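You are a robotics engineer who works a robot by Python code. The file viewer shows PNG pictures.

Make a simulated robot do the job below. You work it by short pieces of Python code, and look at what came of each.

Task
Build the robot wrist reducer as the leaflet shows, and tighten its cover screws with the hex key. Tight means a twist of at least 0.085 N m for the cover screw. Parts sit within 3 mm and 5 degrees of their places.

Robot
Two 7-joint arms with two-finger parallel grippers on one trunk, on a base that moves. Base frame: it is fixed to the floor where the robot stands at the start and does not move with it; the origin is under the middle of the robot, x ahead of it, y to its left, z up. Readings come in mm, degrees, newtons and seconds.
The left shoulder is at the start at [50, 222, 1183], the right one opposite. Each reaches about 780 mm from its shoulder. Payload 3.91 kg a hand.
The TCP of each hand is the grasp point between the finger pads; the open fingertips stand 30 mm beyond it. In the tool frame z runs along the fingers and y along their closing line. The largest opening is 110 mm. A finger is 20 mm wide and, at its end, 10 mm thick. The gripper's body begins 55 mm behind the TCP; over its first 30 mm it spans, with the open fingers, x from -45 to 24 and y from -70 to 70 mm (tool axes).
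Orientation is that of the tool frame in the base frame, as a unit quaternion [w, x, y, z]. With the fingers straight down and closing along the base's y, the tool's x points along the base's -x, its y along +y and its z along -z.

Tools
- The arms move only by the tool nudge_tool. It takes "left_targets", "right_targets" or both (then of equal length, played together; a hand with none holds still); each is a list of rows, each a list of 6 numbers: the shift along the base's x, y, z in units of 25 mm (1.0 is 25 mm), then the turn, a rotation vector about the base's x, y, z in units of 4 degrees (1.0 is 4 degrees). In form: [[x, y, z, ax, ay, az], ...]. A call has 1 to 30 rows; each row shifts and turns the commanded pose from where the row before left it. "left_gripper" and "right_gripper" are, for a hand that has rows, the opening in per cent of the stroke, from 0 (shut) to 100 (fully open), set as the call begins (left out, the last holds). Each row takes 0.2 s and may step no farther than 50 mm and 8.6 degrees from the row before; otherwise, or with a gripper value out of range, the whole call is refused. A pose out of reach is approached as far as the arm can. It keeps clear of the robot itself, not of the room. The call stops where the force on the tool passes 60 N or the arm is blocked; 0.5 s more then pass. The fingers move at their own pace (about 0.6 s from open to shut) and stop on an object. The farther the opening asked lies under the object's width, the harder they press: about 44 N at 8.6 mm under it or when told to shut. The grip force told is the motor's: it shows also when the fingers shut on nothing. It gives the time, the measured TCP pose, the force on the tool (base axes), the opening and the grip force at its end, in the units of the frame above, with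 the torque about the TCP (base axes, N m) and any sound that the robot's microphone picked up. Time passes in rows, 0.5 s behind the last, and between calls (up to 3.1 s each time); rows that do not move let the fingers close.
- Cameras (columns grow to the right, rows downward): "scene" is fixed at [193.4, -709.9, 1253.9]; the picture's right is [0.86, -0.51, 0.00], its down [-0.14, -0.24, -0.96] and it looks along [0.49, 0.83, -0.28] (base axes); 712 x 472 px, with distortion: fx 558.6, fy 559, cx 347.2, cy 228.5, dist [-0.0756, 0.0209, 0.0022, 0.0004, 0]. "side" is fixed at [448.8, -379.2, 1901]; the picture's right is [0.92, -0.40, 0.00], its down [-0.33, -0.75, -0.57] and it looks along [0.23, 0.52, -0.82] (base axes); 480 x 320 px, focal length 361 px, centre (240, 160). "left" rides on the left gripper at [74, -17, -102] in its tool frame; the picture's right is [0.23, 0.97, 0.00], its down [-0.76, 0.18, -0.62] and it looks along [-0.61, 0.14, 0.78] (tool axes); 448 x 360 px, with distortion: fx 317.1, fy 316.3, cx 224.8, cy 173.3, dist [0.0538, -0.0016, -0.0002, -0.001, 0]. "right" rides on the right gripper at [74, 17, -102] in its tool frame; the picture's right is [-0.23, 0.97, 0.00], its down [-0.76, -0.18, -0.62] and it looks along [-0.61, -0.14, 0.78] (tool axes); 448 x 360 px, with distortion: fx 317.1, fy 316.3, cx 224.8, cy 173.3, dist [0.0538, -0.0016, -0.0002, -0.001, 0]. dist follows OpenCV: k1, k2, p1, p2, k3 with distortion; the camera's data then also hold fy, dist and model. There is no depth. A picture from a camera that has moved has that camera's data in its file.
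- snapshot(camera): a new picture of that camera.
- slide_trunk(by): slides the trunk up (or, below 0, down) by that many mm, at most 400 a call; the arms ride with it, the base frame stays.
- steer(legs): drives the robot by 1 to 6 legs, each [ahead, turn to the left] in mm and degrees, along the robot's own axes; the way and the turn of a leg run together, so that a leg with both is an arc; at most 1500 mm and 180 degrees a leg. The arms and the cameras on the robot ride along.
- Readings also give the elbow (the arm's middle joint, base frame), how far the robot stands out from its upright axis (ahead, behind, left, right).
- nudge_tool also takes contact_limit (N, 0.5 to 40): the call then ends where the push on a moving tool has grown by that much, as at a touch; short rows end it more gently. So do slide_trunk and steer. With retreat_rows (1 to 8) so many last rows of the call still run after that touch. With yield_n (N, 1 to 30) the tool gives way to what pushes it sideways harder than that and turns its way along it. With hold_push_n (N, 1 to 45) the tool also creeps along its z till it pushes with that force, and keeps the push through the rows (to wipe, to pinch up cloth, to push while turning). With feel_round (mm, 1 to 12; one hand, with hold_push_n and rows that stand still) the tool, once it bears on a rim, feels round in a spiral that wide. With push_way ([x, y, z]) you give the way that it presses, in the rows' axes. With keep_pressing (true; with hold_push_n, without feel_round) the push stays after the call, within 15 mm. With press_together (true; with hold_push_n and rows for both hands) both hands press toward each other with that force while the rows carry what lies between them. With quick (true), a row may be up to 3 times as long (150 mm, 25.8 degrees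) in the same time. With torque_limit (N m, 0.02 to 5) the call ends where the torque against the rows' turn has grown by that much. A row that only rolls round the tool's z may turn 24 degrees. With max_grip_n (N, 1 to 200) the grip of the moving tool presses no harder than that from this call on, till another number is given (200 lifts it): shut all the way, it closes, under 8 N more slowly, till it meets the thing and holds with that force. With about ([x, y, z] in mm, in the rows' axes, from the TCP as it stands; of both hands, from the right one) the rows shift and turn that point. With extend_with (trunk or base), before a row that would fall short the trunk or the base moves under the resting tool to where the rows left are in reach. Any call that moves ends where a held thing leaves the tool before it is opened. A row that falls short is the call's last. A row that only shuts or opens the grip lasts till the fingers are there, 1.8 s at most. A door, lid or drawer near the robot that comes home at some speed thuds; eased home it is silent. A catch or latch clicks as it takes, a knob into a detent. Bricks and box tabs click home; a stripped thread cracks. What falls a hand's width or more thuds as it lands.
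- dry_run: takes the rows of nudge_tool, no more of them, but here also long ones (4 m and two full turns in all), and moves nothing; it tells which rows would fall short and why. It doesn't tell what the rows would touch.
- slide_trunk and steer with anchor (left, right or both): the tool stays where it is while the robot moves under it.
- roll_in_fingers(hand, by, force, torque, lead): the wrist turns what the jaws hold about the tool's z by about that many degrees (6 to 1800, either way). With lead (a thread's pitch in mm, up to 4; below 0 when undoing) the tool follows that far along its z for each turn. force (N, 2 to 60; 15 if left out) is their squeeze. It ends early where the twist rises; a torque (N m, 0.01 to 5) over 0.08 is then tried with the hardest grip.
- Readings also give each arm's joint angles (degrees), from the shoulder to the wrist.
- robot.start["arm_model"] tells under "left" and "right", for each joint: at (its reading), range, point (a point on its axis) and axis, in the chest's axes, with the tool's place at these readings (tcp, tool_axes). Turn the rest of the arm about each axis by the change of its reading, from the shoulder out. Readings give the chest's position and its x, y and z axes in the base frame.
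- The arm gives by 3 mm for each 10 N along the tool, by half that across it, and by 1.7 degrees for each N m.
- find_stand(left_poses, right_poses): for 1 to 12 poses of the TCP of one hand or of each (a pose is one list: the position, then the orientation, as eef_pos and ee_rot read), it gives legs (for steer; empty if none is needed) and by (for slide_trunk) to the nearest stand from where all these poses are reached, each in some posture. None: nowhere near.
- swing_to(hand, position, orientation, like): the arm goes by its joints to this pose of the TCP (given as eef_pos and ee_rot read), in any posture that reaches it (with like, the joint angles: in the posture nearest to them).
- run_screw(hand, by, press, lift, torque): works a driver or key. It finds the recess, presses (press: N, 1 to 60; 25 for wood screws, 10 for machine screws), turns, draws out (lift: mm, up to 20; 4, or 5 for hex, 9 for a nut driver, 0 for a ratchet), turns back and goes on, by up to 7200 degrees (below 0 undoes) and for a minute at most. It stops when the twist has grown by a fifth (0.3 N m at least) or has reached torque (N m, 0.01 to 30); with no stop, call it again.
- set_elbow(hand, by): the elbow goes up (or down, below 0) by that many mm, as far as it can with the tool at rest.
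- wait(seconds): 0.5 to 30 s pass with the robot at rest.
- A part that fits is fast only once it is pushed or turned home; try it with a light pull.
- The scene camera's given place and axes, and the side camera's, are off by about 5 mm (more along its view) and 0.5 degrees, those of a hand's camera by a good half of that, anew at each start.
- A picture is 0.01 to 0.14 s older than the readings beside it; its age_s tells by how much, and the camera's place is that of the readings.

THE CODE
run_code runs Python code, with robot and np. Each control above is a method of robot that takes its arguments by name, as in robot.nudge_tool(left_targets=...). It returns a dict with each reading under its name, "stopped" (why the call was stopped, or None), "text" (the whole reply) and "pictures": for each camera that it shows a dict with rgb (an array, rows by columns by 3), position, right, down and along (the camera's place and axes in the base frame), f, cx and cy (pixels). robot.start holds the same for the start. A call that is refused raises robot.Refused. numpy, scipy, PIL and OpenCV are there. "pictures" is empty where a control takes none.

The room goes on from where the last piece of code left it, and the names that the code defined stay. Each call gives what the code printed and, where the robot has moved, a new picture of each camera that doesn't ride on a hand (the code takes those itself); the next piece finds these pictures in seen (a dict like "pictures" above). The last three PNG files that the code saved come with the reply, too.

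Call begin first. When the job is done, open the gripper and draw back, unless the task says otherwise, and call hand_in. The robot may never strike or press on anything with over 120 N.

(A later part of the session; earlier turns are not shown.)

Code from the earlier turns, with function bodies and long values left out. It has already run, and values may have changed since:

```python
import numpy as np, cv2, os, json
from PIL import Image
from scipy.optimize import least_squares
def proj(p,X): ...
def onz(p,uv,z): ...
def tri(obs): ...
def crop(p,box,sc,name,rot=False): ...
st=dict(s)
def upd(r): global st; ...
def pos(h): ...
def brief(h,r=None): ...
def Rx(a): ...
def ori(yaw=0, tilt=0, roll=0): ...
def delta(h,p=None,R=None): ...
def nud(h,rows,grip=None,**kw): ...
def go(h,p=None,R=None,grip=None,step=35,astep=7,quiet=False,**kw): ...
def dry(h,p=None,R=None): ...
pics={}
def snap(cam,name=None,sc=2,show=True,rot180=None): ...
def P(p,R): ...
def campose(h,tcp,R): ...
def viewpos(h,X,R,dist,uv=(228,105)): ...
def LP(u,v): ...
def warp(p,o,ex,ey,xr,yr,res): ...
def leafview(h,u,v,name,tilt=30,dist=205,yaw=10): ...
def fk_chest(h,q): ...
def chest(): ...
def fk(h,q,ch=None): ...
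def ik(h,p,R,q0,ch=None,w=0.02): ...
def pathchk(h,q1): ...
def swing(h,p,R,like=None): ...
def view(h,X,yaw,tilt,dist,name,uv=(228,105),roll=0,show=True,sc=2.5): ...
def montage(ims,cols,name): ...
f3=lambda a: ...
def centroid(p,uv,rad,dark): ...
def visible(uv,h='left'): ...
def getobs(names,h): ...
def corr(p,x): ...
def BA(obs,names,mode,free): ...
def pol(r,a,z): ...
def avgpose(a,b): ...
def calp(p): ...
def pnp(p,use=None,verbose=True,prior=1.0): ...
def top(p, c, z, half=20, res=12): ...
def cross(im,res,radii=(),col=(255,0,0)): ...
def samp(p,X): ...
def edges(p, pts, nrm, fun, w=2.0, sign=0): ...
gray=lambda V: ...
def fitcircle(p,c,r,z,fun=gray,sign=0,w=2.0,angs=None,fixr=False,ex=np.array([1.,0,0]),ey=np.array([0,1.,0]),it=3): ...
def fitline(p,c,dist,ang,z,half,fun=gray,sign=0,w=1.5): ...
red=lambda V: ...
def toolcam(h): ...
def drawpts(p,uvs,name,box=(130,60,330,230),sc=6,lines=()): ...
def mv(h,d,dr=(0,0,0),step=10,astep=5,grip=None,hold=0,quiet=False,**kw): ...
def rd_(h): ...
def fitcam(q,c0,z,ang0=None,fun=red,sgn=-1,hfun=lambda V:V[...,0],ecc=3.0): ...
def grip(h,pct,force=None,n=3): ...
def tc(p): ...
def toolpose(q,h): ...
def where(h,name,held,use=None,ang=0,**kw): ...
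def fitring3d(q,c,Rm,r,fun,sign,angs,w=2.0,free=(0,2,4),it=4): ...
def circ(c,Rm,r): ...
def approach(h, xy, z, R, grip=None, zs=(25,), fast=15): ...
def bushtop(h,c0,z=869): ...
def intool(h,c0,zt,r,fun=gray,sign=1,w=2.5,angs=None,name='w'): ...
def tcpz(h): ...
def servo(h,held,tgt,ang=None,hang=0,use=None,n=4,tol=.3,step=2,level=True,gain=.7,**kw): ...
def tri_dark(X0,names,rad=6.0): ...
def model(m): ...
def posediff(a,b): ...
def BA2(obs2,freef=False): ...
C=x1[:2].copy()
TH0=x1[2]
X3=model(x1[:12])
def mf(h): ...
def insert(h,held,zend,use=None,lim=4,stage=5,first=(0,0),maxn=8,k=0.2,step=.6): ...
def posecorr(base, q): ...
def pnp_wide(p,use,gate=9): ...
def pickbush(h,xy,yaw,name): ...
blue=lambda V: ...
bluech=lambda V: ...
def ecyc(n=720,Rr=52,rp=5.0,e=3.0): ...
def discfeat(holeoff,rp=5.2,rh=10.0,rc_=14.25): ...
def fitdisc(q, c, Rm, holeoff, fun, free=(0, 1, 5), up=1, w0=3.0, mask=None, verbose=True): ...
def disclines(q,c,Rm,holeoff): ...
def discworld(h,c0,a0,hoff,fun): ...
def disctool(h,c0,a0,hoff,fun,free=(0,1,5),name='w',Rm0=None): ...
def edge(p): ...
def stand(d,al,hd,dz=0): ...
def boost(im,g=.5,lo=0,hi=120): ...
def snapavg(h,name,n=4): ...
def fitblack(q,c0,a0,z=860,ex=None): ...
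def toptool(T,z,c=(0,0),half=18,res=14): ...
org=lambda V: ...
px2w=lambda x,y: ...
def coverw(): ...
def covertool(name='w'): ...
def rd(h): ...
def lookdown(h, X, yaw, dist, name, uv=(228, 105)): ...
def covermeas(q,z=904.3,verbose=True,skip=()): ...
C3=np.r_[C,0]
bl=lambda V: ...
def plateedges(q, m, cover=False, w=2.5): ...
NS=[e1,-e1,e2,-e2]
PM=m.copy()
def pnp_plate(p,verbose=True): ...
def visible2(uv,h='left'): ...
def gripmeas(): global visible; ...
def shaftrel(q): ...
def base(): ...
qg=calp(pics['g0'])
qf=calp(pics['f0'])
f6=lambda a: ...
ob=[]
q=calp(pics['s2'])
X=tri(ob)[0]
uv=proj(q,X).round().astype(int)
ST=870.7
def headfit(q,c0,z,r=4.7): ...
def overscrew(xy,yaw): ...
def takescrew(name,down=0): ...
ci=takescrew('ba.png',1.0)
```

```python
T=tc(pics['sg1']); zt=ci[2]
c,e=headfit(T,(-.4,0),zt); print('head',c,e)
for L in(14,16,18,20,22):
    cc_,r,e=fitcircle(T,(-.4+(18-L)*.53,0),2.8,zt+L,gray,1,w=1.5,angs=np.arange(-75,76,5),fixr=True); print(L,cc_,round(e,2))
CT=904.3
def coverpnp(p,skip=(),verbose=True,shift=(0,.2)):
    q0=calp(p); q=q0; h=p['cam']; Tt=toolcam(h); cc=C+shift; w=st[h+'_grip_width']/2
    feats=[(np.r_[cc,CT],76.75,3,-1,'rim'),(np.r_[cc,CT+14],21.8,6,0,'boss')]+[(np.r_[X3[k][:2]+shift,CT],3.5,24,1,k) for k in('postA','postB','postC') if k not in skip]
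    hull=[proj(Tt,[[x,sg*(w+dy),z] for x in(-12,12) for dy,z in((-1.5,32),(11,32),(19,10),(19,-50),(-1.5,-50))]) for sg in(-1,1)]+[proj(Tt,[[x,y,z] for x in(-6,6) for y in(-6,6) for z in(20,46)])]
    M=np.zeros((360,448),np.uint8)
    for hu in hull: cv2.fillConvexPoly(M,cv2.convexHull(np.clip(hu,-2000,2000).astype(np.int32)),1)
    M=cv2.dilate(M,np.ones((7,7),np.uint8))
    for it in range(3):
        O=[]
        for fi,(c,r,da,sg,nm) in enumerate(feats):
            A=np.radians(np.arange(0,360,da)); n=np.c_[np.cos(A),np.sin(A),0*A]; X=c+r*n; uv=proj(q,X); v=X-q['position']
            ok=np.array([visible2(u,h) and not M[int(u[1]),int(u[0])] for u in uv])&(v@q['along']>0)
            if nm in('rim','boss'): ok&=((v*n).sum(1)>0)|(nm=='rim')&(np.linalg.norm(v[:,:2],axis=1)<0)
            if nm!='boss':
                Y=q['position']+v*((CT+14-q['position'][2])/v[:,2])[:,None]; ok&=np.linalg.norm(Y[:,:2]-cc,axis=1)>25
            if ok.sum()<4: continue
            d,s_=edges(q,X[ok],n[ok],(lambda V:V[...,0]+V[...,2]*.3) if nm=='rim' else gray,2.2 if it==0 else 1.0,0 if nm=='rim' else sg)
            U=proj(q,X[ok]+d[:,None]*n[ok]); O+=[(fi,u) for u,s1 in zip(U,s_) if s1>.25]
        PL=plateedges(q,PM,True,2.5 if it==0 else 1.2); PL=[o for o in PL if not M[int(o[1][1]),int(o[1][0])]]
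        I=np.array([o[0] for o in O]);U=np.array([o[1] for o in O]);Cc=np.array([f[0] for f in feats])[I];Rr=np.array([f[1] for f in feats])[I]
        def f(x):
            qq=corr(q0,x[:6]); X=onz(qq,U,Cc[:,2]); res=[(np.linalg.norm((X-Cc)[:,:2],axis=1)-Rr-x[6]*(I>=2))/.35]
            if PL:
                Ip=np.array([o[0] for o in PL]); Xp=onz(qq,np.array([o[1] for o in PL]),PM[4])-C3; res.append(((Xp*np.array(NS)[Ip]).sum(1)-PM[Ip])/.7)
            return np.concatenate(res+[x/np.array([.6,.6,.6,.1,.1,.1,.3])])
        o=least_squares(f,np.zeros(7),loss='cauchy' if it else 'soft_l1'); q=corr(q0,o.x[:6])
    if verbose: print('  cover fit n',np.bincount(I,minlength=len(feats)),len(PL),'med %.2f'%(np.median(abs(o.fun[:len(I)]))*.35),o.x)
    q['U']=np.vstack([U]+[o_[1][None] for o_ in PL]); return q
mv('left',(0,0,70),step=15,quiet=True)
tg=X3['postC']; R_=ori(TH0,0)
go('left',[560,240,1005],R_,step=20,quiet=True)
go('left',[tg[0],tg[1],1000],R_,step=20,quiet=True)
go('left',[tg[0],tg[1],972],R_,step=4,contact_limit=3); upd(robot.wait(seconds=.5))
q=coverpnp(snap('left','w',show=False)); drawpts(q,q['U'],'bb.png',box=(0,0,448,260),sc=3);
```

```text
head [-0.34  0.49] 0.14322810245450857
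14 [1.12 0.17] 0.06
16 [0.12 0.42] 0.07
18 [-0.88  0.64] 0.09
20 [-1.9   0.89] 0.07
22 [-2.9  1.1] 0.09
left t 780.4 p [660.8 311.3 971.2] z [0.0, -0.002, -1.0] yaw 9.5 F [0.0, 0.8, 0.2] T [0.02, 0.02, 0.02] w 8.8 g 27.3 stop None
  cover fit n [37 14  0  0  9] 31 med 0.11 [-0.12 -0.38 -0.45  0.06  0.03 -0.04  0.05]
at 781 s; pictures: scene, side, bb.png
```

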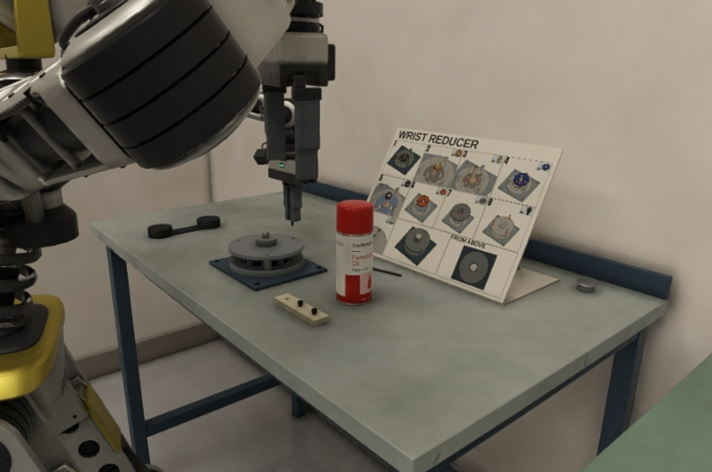

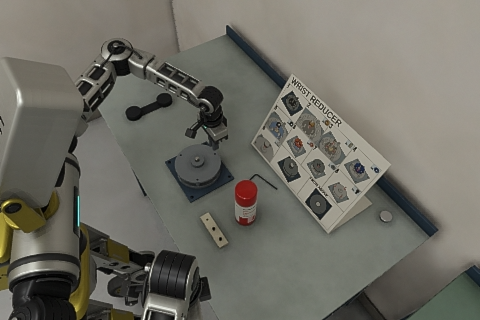

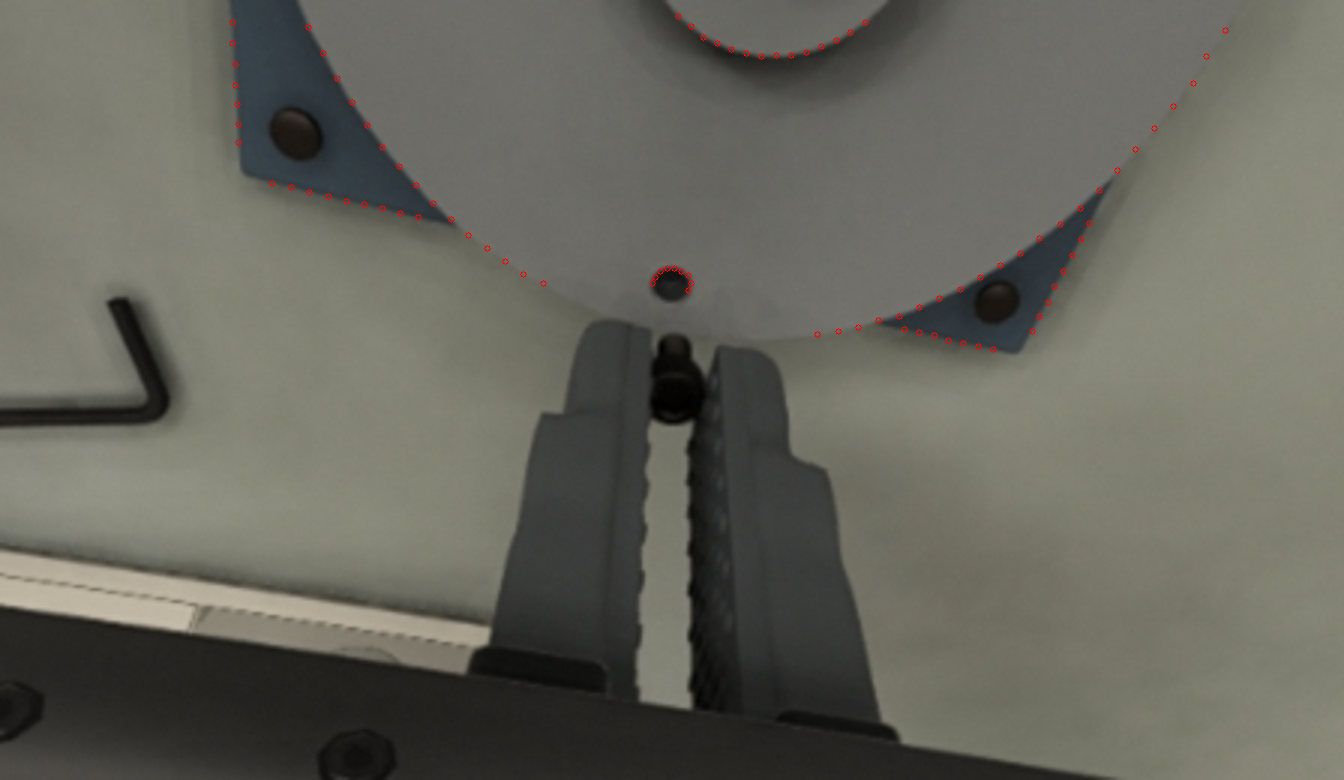

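```python
def where2(h,held,skip=(),verbose=False):
    p=snap(h,'w',show=False); q=coverpnp(p,skip,verbose); t,R=toolpose(q,h); X=t+R@held
    print('tcp',t,'tip',X,'tilt',np.degrees(R[:2,2])); return q,t,R,X
def servo2(h,held,tgt,skip=(),n=5,tol=.3,step=1.5,gain=.6,axis=np.array([0,0,1.])):
    for i in range(n+1):
        q,t,R,X=where2(h,held,skip); d=np.array(tgt)-X; dr=np.zeros(3)
        tl=np.degrees(np.cross(R@axis,[0,0,-1.]))
        if np.linalg.norm(tl)>.6: dr=tl*.8
        if (np.linalg.norm(d[:2])<tol and abs(d[2])<1.2) or i==n: break
        if np.linalg.norm(d)<2: d=d*gain
        r=mv(h,d,dr,step=step,astep=1,hold=2,quiet=True,contact_limit=3,about=[float(v) for v in R@held])
        if r['stopped']: print(r['stopped']); break
    print('err',X-tgt); return q,t,R,X
HOLE={k:np.r_[X3[k][:2]+[0,.15],CT] for k in('postA','postB','postC')}
held=np.array([0,.5,42.5])
q,t,R,X=servo2('left',held,HOLE['postC']+[0,0,2.8],skip=('postC',))
Image.fromarray(boost(drawpts(q,[proj(q,HOLE['postC'])],None,box=(190,90,260,160),sc=10),.7,0,170)).save('bc.png')
```

```text
tcp [659.52 311.35 971.21] tip [659.42 311.75 928.71] tilt [-0.02 -0.13]
tcp [659.83 309.9  950.35] tip [659.81 310.3  907.85] tilt [ 0.09 -0.12]
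tcp [660.39 310.69 950.47] tip [660.36 311.11 907.96] tilt [ 0.07 -0.09]
tcp [659.7  309.96 949.25] tip [659.62 310.39 906.74] tilt [-0.01 -0.08]
tcp [660.35 310.67 949.16] tip [660.26 311.11 906.66] tilt [-0.01 -0.07]
tcp [660.21 310.71 949.2 ] tip [660.13 311.18 906.69] tilt [-0.   -0.04]
err [ 0.14  0.21 -0.41]
at 788 s; pictures: scene, side, bc.png
```

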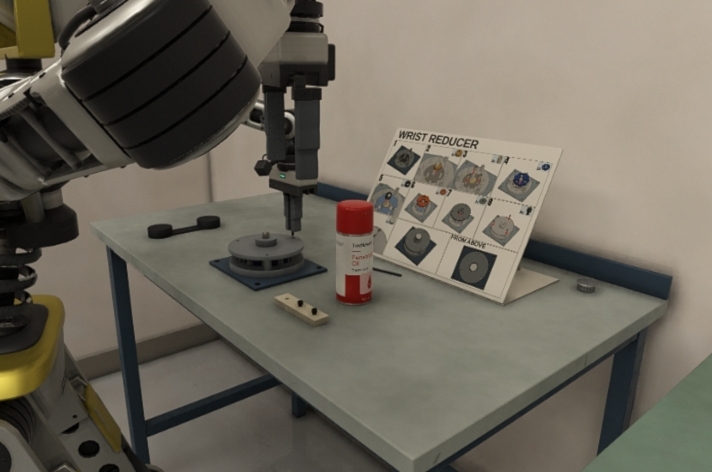

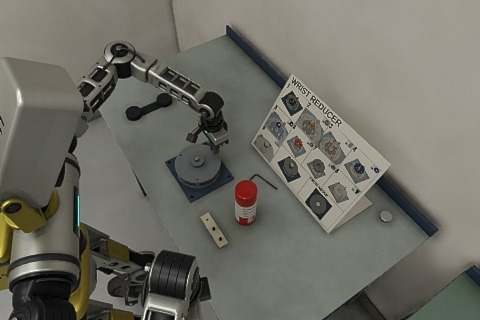

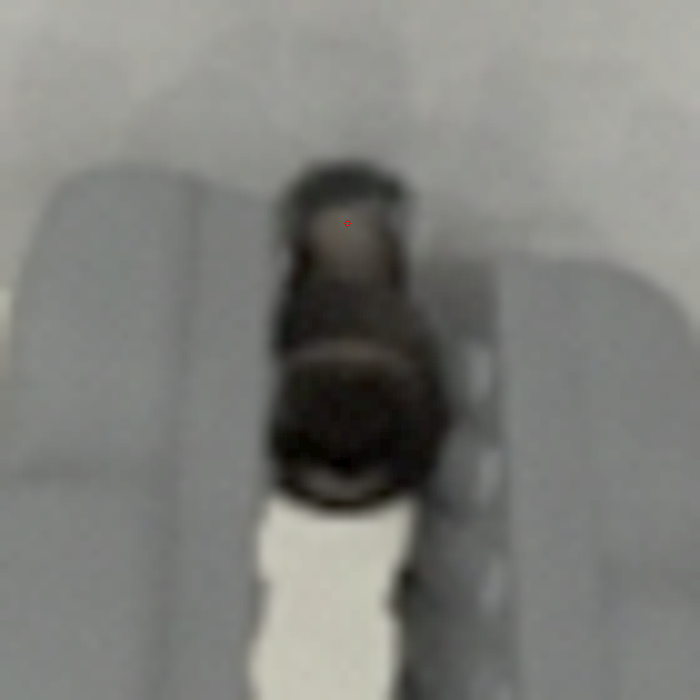

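```python
def lower2(h,held,skip,zmin,lim=2.5,stage=4,maxn=6,name=None):
    dxy=np.zeros(2); ims=[]
    for i in range(maxn):
        r=mv(h,np.r_[dxy,-stage],step=.4,contact_limit=lim,quiet=True); s_=r['stopped']
        upd(robot.wait(seconds=.5)); F=mf(h); q,t,R,X=where2(h,held,skip); print('   F',F,'STOP' if s_ else '')
        ims.append(boost(drawpts(q,[],None,box=(195,95,255,160),sc=6),.7,0,170))
        dxy=np.clip(F[:2]*.2,-.5,.5)*(abs(F[:2])>.6)
        if s_ or X[2]<zmin: break
    if name: montage(ims,4,name)
    return q,t,R,X
q,t,R,X=lower2('left',held,('postC',),893,name='bd.png')
```

```text
tcp [659.57 310.01 945.99] tip [659.47 310.42 903.49] tilt [-0.02 -0.11]
   F [ 0.13  0.24 -0.12] 
tcp [659.71 310.12 943.17] tip [659.57 310.56 900.67] tilt [-0.08 -0.06]
   F [-0.11  0.52  2.08] 
tcp [659.76 310.15 943.05] tip [659.62 310.57 900.55] tilt [-0.08 -0.1 ]
   F [-0.09 -0.16  0.7 ] STOP
at 795 s; pictures: scene, side, bd.png
```

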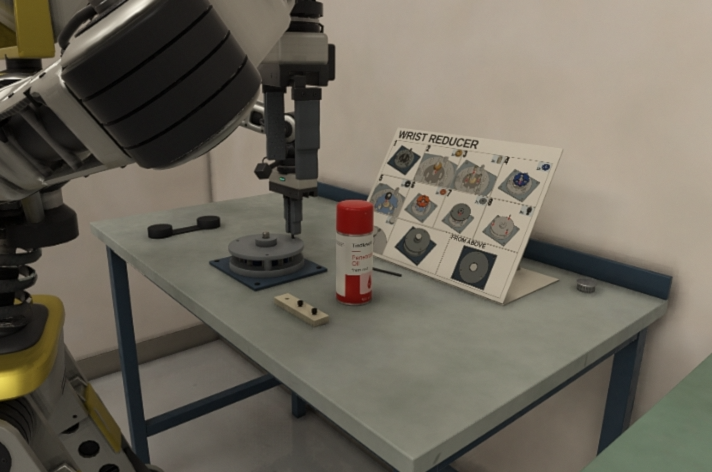

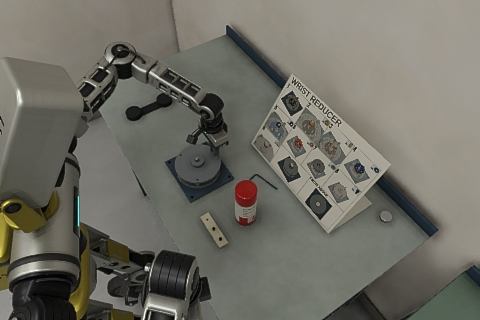

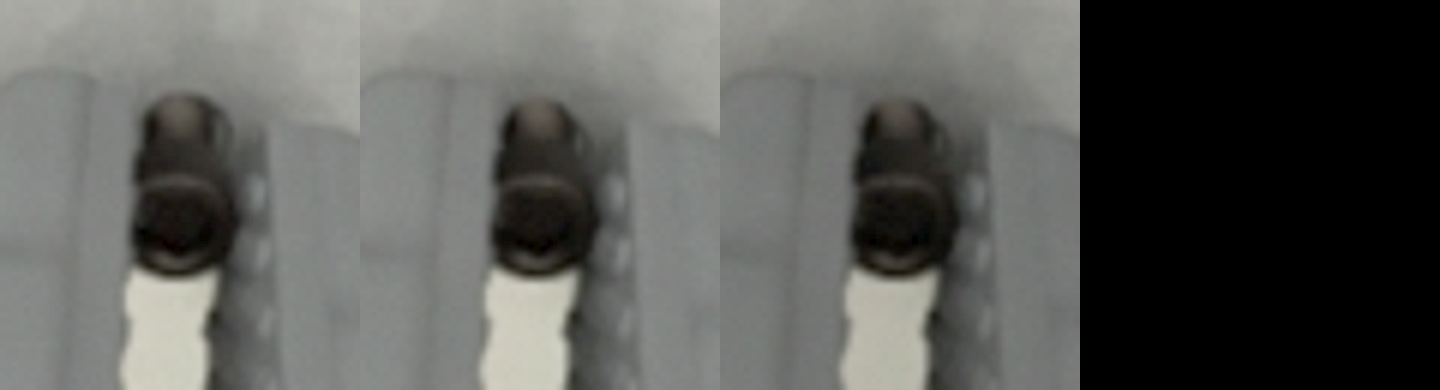

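```python
mv('left',(.4,.45,.5),step=.3,hold=2,quiet=True); q,t,R,X=where2('left',held,('postC',))
q,t,R,X=lower2('left',held,('postC',),893,lim=5,maxn=2,name='be.png'); print(st['text'])
```

```text
tcp [660.27 311.05 943.18] tip [660.25 311.5  900.67] tilt [ 0.08 -0.05]
tcp [661.28 310.21 939.4 ] tip [661.1  310.62 896.9 ] tilt [-0.13 -0.12]
   F [ 0.52  0.15 -0.07] 
tcp [661.09 311.31 935.52] tip [660.94 311.74 893.02] tilt [-0.09 -0.09]
   F [ 0.28  0.88 -0.77] 
clock: 801.3
left_eef_pos: [661.3, 311.6, 936.7]
left_ee_rot: [-0.001, -0.082, 0.997, 0.0]
left_force: [0.2, 1.2, -1.1]
left_mean force: [0.28, 0.88, -0.77]
left_ft_torque: [0.04, -0.02, 0.02]
left_grip_width: 8.4
left_grasp_force: 27.4
left_joint angles: [98.8, 52.8, -112.9, 95.7, -86.1, 73.7, -119.7]
left_elbow: [468.7, 511.9, 1204.6]
right_eef_pos: [428.0, -190.7, 1179.9]
right_ee_rot: [0.001, 0.081, 0.997, 0.001]
right_force: [0.0, -0.4, -0.1]
right_mean force: [-0.2, 0.36, -0.42]
right_ft_torque: [0.02, 0.02, -0.04]
right_grip_width: 109.6
right_grasp_force: 0.1
right_joint angles: [113.7, 63.6, -76.9, 120.3, -61.7, 112.9, -116.2]
right_elbow: [259.2, -390.0, 1246.5]
trunk travel left (down, up): [-425.0, 57.0]
robot x, y, heading: [158.5, 109.9, -9.7]
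stands out: [513.0, 293.0, 519.0, 545.0]
chest position: [157.8, 112.0, 1184.0]
chest axes: [[0.9863, -0.1652, -0.0001], [0.1652, 0.9863, -0.0002], [0.0001, 0.0001, 1.0]]
at 801 s; pictures: scene, side, be.png
```

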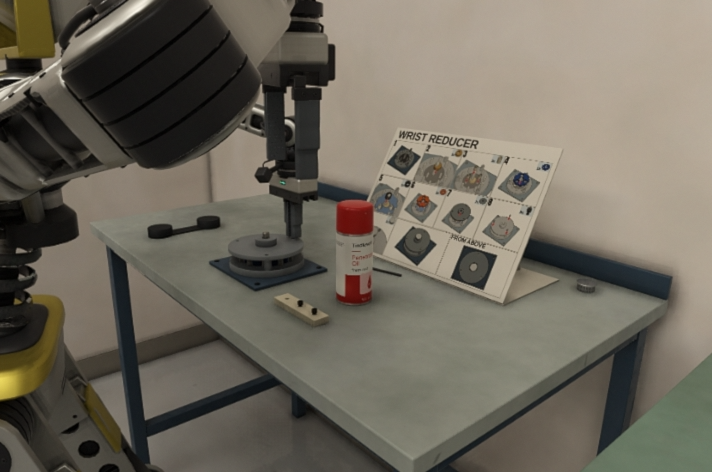

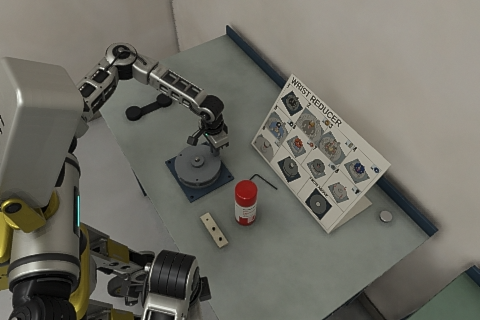

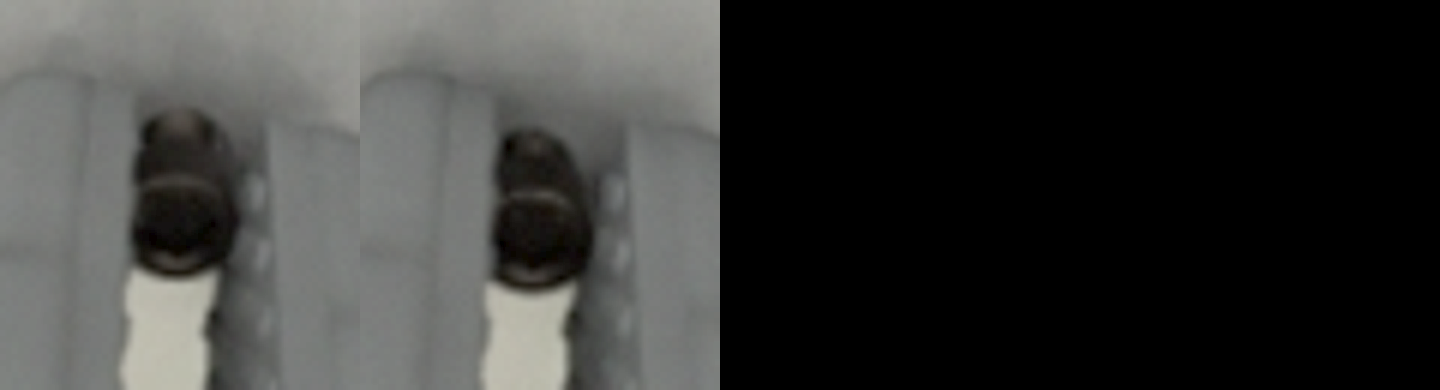

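```python
def headz(q,k,z0):
    z=z0
    for it in range(3):
        c,e=headfit(q,HOLE[k],z); 
        v=np.r_[c,z]-q['position']; u=v[:2]/np.linalg.norm(v[:2]); s_=((HOLE[k][:2]-q['position'][:2])@u)/np.linalg.norm(v[:2]); X=q['position']+v*s_; z=X[2]
    print('head top z %.2f'%z,'side offset %.2f'%np.cross(np.r_[u,0],np.r_[X[:2]-HOLE[k][:2],0])[2],'e %.2f'%e); return z
grip('left',20,n=5)
q,t,R,X=where2('left',held,('postC',)); z=headz(q,'postC',913)
a1=boost(drawpts(q,[],None,box=(190,95,260,165),sc=8,lines=[proj(q,circ(np.r_[HOLE['postC'][:2],z_],np.eye(3),r_)) for z_,r_ in((z,4.7),(CT,3.5))]),.7,0,170)
Image.fromarray(a1).save('bf.png'); crop(seen['scene'],(270,215,320,255),14,'bg.png')
```

```text
left t 802.7 p [661.1 311.1 937.1] z [-0.002, -0.0, -1.0] yaw 9.4 F [-0.6, 0.1, 0.0] T [0.0, 0.01, -0.01] w 21.6 g 0.1 stop None
tcp [660.89 310.8  935.81] tip [660.72 311.23 893.31] tilt [-0.12 -0.09]
head top z 915.31 side offset -0.07 e 0.05
at 803 s; pictures: scene, side, bf.png, bg.png
```

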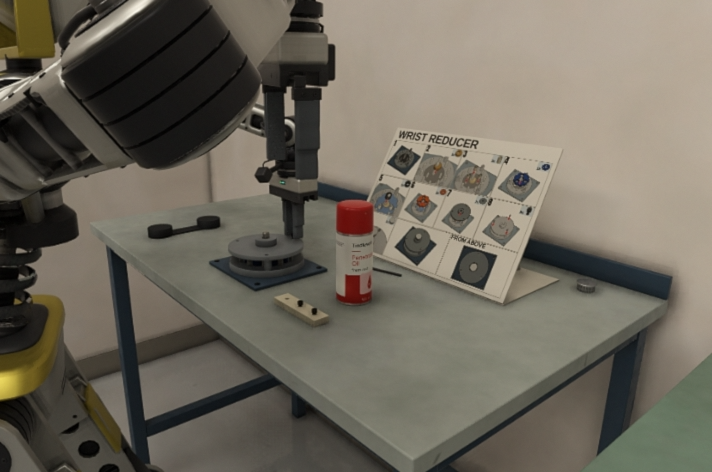

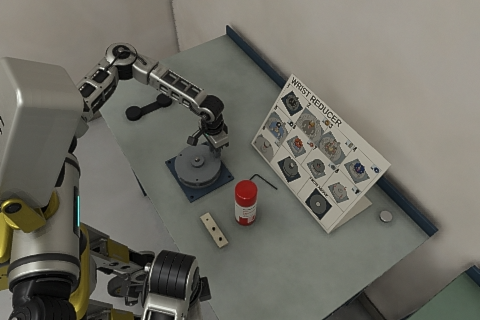

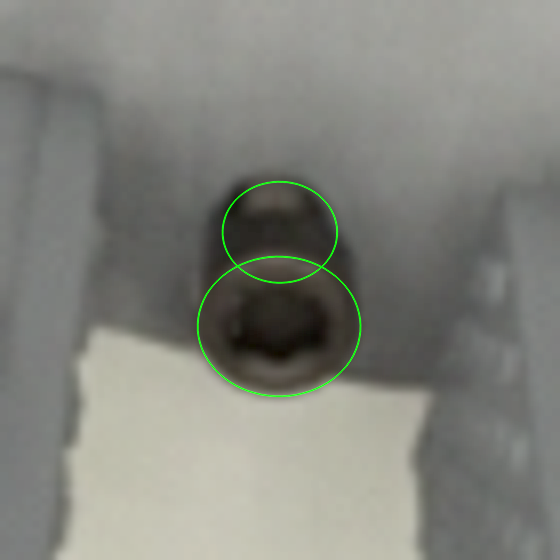

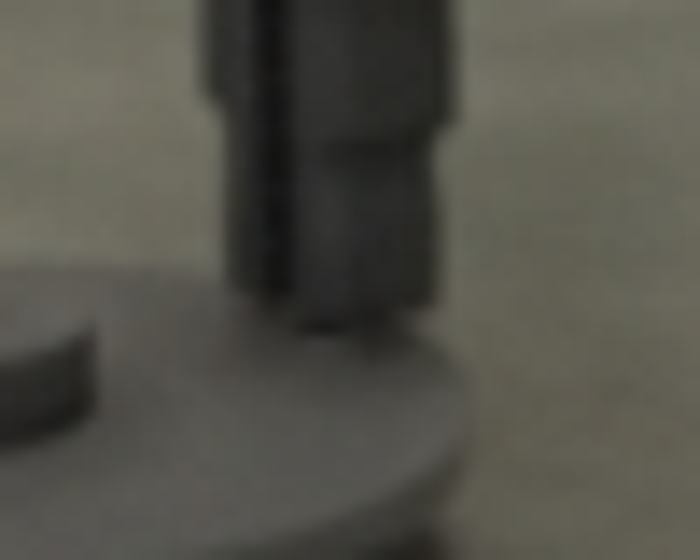

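```python
mv('left',(-.6,0,3.2),step=.4,hold=2,quiet=True); q,t,R,X=where2('left',held,('postC',))
r=upd(robot.roll_in_fingers(hand='left',by=540,force=12,torque=0.05,lead=1.0)); print(r['text'])
q,t,R,X=where2('left',held,('postC',)); z=headz(q,'postC',913)
Image.fromarray(boost(drawpts(q,[],None,box=(190,95,260,165),sc=8,lines=[proj(q,circ(np.r_[HOLE['postC'][:2],z_],np.eye(3),r_)) for z_,r_ in((z,4.7),(CT,3.5))]),.7,0,170)).save('bh.png')
```

```text
tcp [659.43 310.41 939.1 ] tip [659.31 310.88 896.59] tilt [-0.05 -0.03]
clock: 837.5
left_eef_pos: [660.2, 311.0, 937.1]
left_ee_rot: [-0.001, -0.077, 0.997, 0.0]
left_force: [-0.5, -0.3, -1.1]
left_mean force: [0.15, -0.04, -0.05]
left_ft_torque: [-0.01, -0.01, -0.01]
left_grip_width: 14.4
left_grasp_force: 0.0
left_joint angles: [74.8, 54.4, -79.5, 95.9, -98.9, 89.1, -120.9]
left_elbow: [462.0, 519.5, 1136.0]
right_eef_pos: [427.9, -190.8, 1179.9]
right_ee_rot: [0.001, 0.081, 0.997, 0.001]
right_force: [-0.1, -0.2, 0.1]
right_mean force: [0.0, 0.3, -0.04]
right_ft_torque: [-0.02, -0.03, 0.02]
right_grip_width: 109.6
right_grasp_force: 0.1
right_joint angles: [113.9, 63.5, -76.9, 120.1, -61.6, 113.0, -116.2]
right_elbow: [263.8, -391.6, 1247.9]
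trunk travel left (down, up): [-425.0, 57.0]
robot x, y, heading: [158.5, 109.9, -9.7]
stands out: [513.0, 293.0, 519.0, 545.0]
chest position: [156.7, 112.0, 1182.4]
chest axes: [[0.9863, -0.1652, 0.0], [0.1652, 0.9863, 0.0], [0.0, 0.0, 1.0]]
fingers rolled: 540.0
strokes: 4
tcp [660.85 311.43 937.63] tip [660.76 311.88 895.13] tilt [-0.02 -0.05]
head top z 913.84 side offset 0.01 e 0.12
at 838 s; pictures: scene, side, bh.png
```

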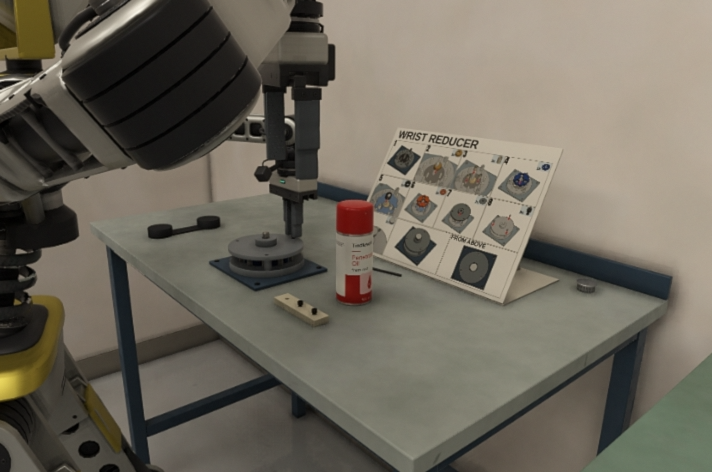

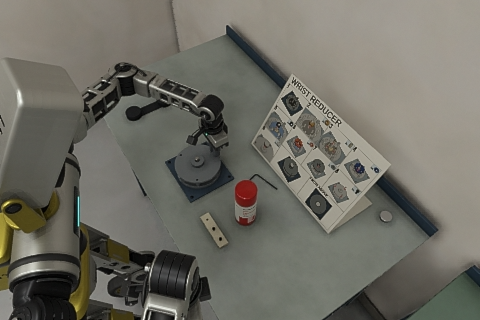

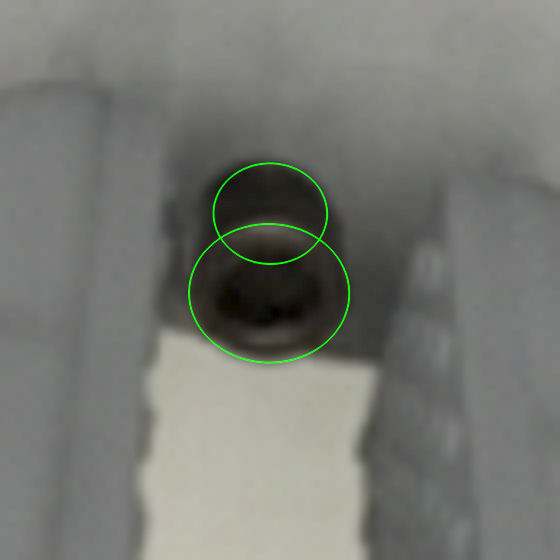

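```python
import inspect
print(HOLE); print(pos('left'), pos('right')); print(list(pics.keys()))
```

```text
{'postA': array([570.42, 237.68, 904.3 ]), 'postB': array([551.74, 351.89, 904.3 ]), 'postC': array([659.99, 310.96, 904.3 ])}
[660.2 311.  937.1] [ 427.9 -190.8 1179.9]
['l1', 'leaf0', 'pan3', 'pan4', 'pan8', 'pan2', 'pan5', 'pan9', 'pan1', 'h0', 'h1', 'h2', 'h3', 'h4', 'h5', 'h6', 'h7', 'h8', 'h9', 'h10', 'g0', 'g1', 'g2', 'f0', 'f1', 'g3', 'g4', 'g5', 'g6', 'w', 'b0', 'b1', 'b2', 'w1', 'w2', 'c0', 'c1', 'c2', 'c3', 'c4', 'c5', 'c6', 'c7', 'c8', 'c9', 'c10', 'c11', 'k0', 'k1', 'k2', 'k3', 'k9', 'v3', 'd0', 'd1', 'd2', 'v4', 'bk0', 'bk1', 'bk2', 'bk5', 'bk6', 'v5', 'e0', 'e2', 'v6', 'cv0', 'cv1', 'cv2', 'cv5', 'cv6', 'u0', 'u1', 'holepostA', 'holepostB', 'holepostC', 't0', 't1', 't2', 't3', 's0', 's1', 's2', 's3', 'sg0', 'sg1']
at 838 s; pictures: none, as the robot has not moved
```

```python
h='left'
mv(h,(0,0,15),step=1.5,contact_limit=4)
go(h,[660,311,1010],step=10)
print(dry(h,[561.4,71.8,960],ori(10,0)))
go(h,[561.4,71.8,1010],ori(10,0),step=20,grip=26)
go(h,[561.4,71.8,950],ori(10,0),step=10)
upd(robot.wait(seconds=.5))
p=snap(h,'s2a')
```

```text
left t 839.9 p [660.3 311.5 952.1] z [-0.002, -0.0, -1.0] yaw 8.8 F [1.1, 0.7, -0.5] T [-0.01, 0.02, -0.01] w 14.4 g 0.1 stop None
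left t 841.5 p [ 660.8  308.8 1011.1] z [-0.002, -0.0, -1.0] yaw 8.9 F [0.2, -0.1, 0.3] T [-0.04, -0.01, -0.01] w 14.4 g 0.1 stop None
every row is in reach
left t 844.6 p [ 561.7   73.8 1007.8] z [-0.001, 0.006, -1.0] yaw 9.9 F [-1.4, 0.3, -0.8] T [-0.01, -0.02, 0.03] w 28.5 g 0.1 stop None
left t 846.1 p [561.6  72.2 950.4] z [-0.001, -0.006, -1.0] yaw 9.9 F [-0.7, 1.0, 0.2] T [0.02, -0.01, 0.0] w 28.5 g 0.1 stop None
at 847 s; pictures: scene, side, s2a.png
```

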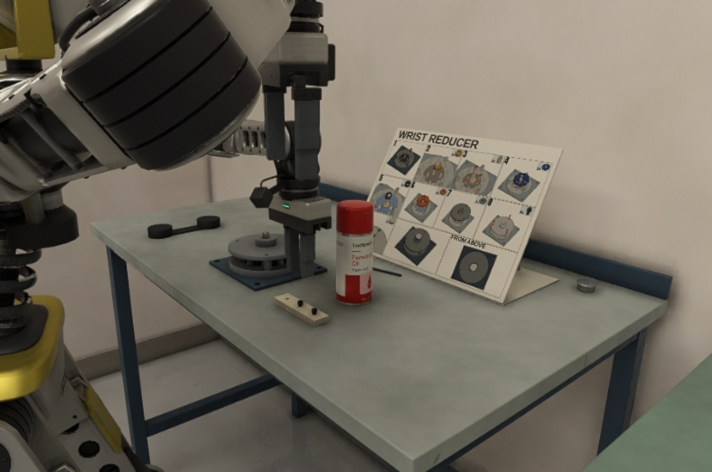

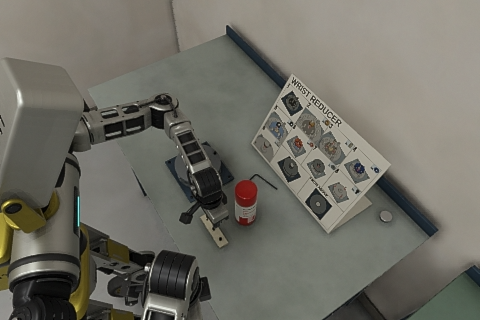

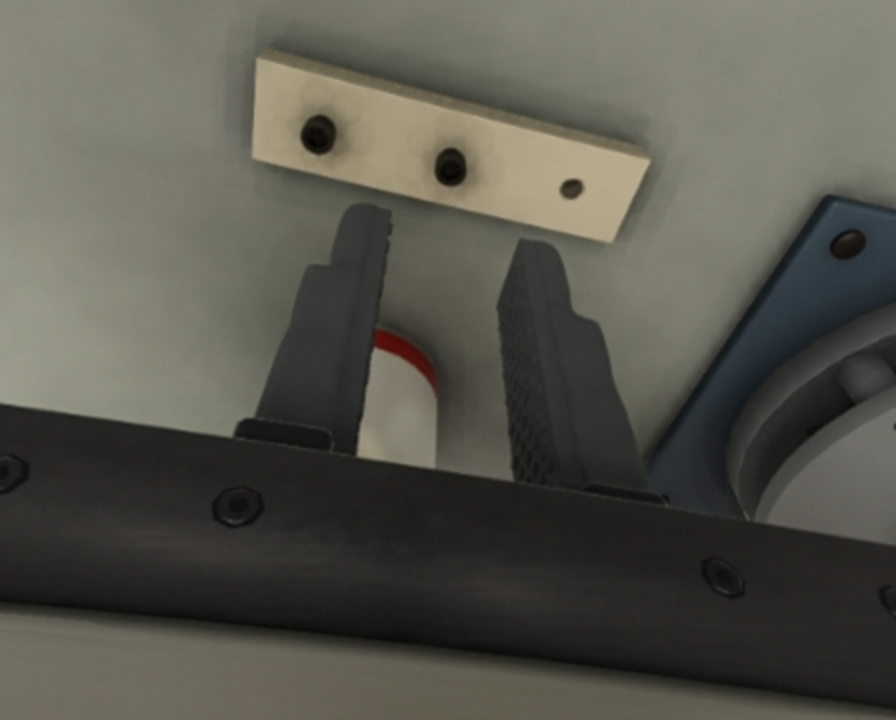

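```python
ci=overscrew(np.array([561.4,71.8]),10)
brief('left')
a=drawpts(snapavg('left','w',3),[],None,box=(170,80,290,190),sc=7); Image.fromarray(boost(a,.6,0,170)).save('s2b.png')
```

```text
head [562.08  72.58] 0.10126347310044093 tcp [561.82  71.9  910.34]
in tool [-0.38  0.83 23.92] 0.0790690225968973 None
in tool [-0.27  0.86 24.03] 0.09269340581942487 None
in tool [-0.02 -0.73 24.75] 0.07647921415821557 None
left t 859.0 p [561.6  73.  895.7] z [-0.004, -0.0, -1.0] yaw 10.1 F [-0.3, 0.1, -0.2] T [0.03, 0.01, 0.0] w 28.5 g 0.0 stop None
at 859 s; pictures: scene, side, s2b.png
```

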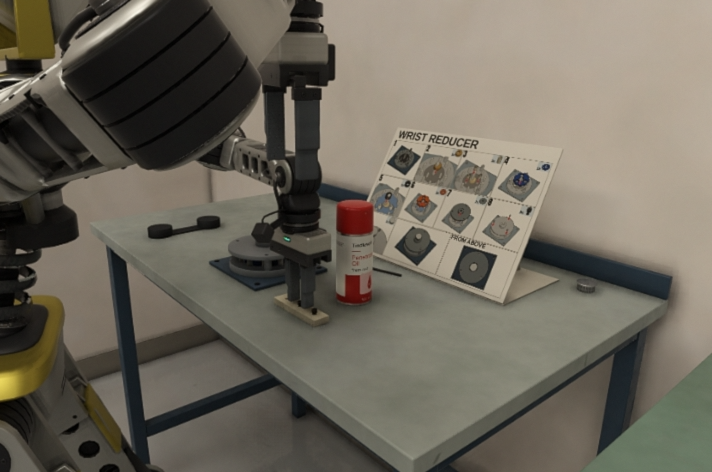

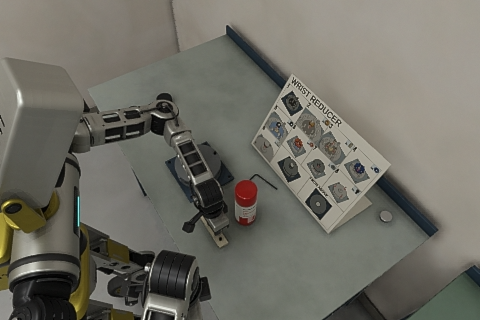

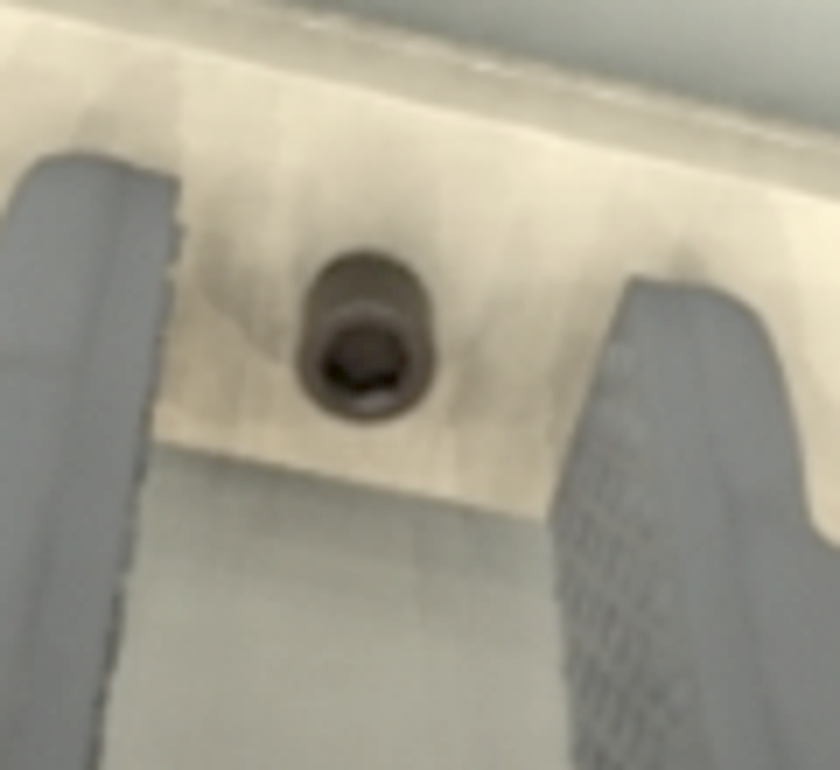

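```python
ci=takescrew('s2c.png',0.6)
brief('left')
```

```text
in tool [-0.9  -0.55 24.96]
left t 863.6 p [561.9  73.5 895.4] z [-0.004, 0.002, -1.0] yaw 10.0 F [0.0, -0.9, -0.1] T [-0.03, -0.01, 0.0] w 8.8 g 15.7 stop None
left t 864.3 p [561.9  73.5 895.4] z [-0.004, 0.002, -1.0] yaw 10.0 F [0.2, -0.7, -0.4] T [-0.02, 0.01, 0.0] w 8.4 g 31.3 stop None
left t 868.5 p [561.   73.1 910.2] z [-0.004, 0.002, -1.0] yaw 10.0 F [0.4, 0.3, -1.2] T [0.03, 0.01, -0.01] w 8.4 g 30.5 stop None
left t 870.2 p [560.8  74.2 931.6] z [-0.002, 0.002, -1.0] yaw 10.0 F [0.4, 0.3, 0.3] T [0.0, -0.01, 0.02] w 8.4 g 31.0 stop None
at 870 s; pictures: scene, side, s2c.png
```

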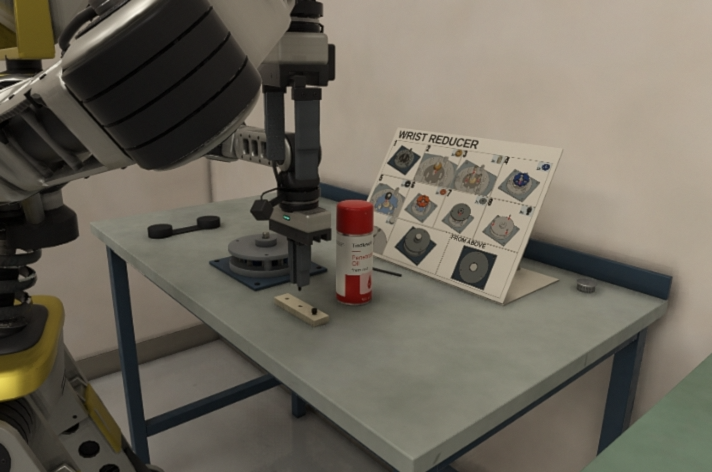

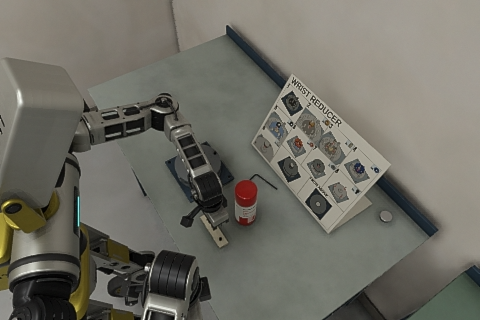

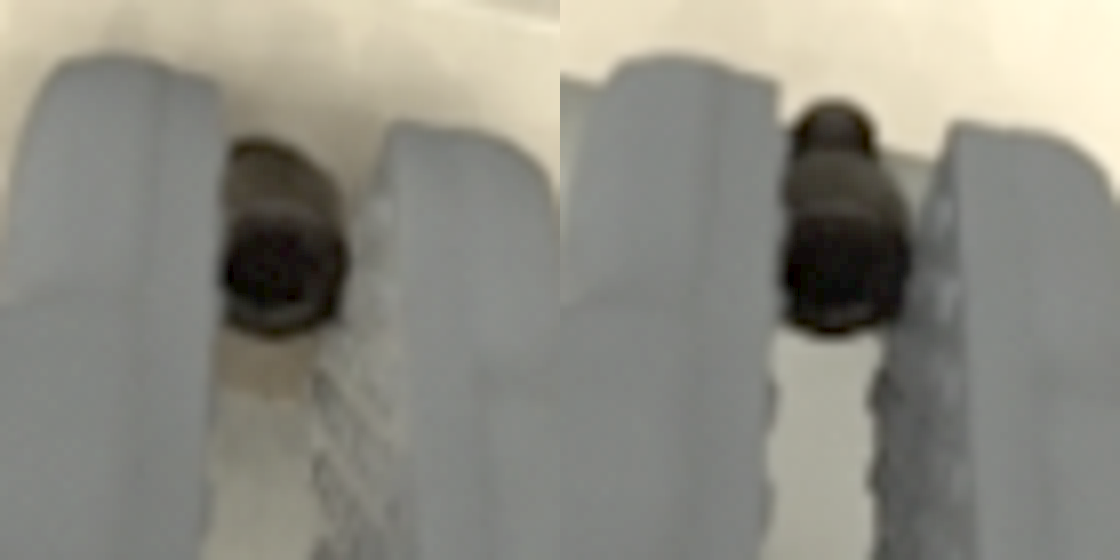

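```python
T=tc(pics['sg1'])
def screwfit(T,zh=24.8,L=18):
    vd=np.degrees(np.arctan2(*(np.zeros(2)-T['position'][:2])[::-1]))
    c=np.array([0,.3])
    for w in (2,1): c,rr,e=fitcircle(T,c,4.7,zh,gray,1,w=w,angs=vd+np.arange(-40,41,5),fixr=True)
    c2=np.array([0,.3])
    for w in (2,1): c2,rr,e2=fitcircle(T,c2,2.8,zh+L,gray,1,w=w,angs=vd+180+np.arange(-85,86,5),fixr=True)
    print('head',c,e,'tip',c2,e2)
    L1=proj(T,circ(np.r_[c,zh],np.eye(3),4.7)); L2=proj(T,circ(np.r_[c2,zh+L],np.eye(3),2.8))
    return c,c2,[L1,L2]
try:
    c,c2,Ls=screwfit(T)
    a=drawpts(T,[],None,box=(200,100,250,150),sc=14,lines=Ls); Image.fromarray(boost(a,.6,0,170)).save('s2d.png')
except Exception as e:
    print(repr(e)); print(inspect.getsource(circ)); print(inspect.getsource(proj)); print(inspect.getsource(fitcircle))
go('left',[561,74,1005],step=8)
for k in ('postB','postA'):
    for yaw in (-30,-10,10,30,50):
        print(k,yaw,dry('left',HOLE[k]+[0,0,35],ori(yaw,0)))
```

```text
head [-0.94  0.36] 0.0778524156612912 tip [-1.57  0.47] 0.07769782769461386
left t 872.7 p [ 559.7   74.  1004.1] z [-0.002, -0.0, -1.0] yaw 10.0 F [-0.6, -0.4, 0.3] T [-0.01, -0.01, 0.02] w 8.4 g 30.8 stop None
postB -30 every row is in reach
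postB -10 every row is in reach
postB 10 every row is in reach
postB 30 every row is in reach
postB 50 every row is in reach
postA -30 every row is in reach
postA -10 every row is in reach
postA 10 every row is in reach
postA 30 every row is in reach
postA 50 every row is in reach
at 873 s; pictures: scene, side, s2d.png
```

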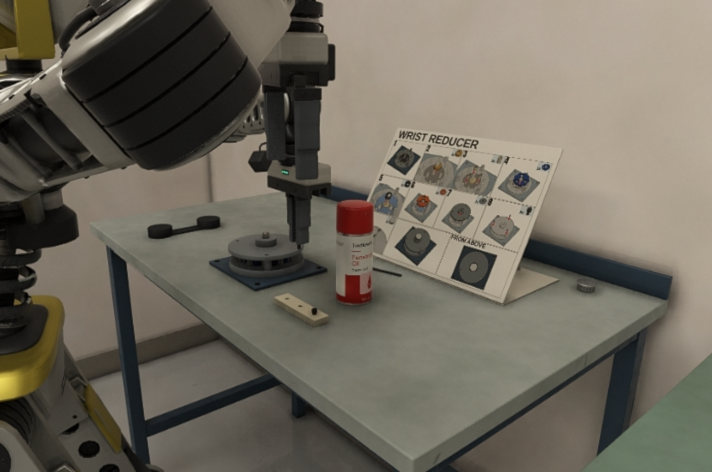

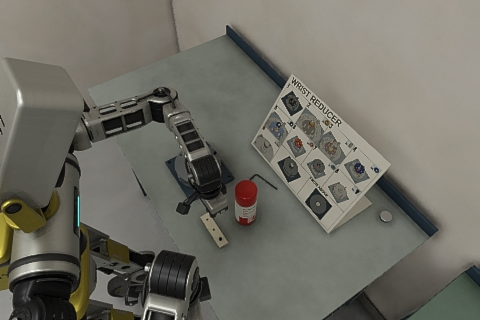

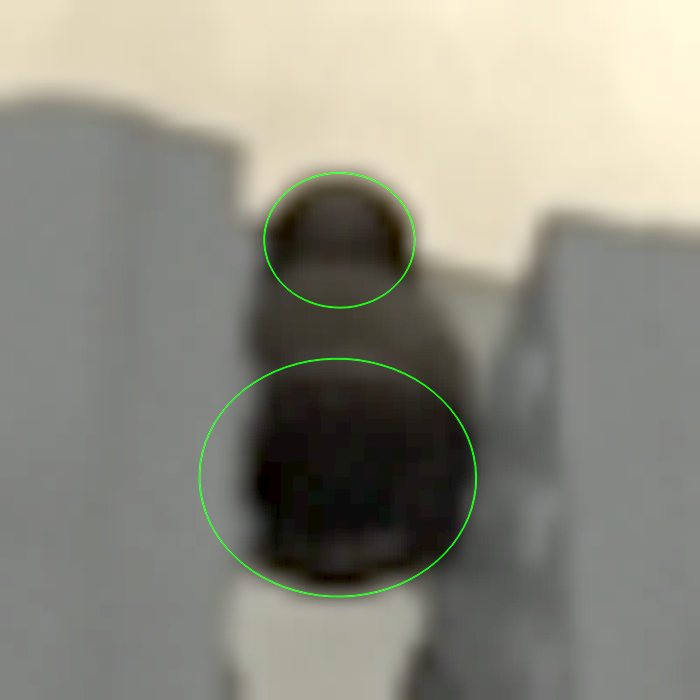

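```python
h='left'; held=np.array([-1.1,.4,42.4]); k='postB'
go(h,[HOLE[k][0],HOLE[k][1],1005],ori(10,0),step=15)
go(h,[HOLE[k][0]-1,HOLE[k][1],965],ori(10,0),step=4,contact_limit=3)
upd(robot.wait(seconds=.5))
q,t,R,X=where2(h,held,(k,'postC'),True)
c,r_,e=fitcircle(q,HOLE[k],3.5,CT,gray,1,w=2); print('hole seen',c,r_,e,HOLE[k])
drawpts(q,q['U'],'s2e.png',box=(0,0,448,280),sc=2)
```

```text
left t 877.0 p [ 552.7  349.3 1004.4] z [0.005, 0.007, -1.0] yaw 10.1 F [-0.2, -0.2, -0.6] T [0.04, 0.0, -0.03] w 8.4 g 31.3 stop None
left t 879.5 p [551.  353.9 965. ] z [0.007, -0.005, -1.0] yaw 10.0 F [0.3, -0.2, 1.1] T [0.03, 0.0, 0.01] w 8.4 g 31.0 stop None
  cover fit n [13 31  0] 17 med 0.12 [-0.1   0.61  0.37  0.02  0.    0.02  0.  ]
tcp [551.63 352.93 965.1 ] tip [552.95 353.27 922.71] tilt [ 0.41 -0.33]
hole seen [551.9  352.12] 3.484206353909305 0.09580992303840463 [551.74 351.89 904.3 ]
at 880 s; pictures: scene, side, s2e.png
```

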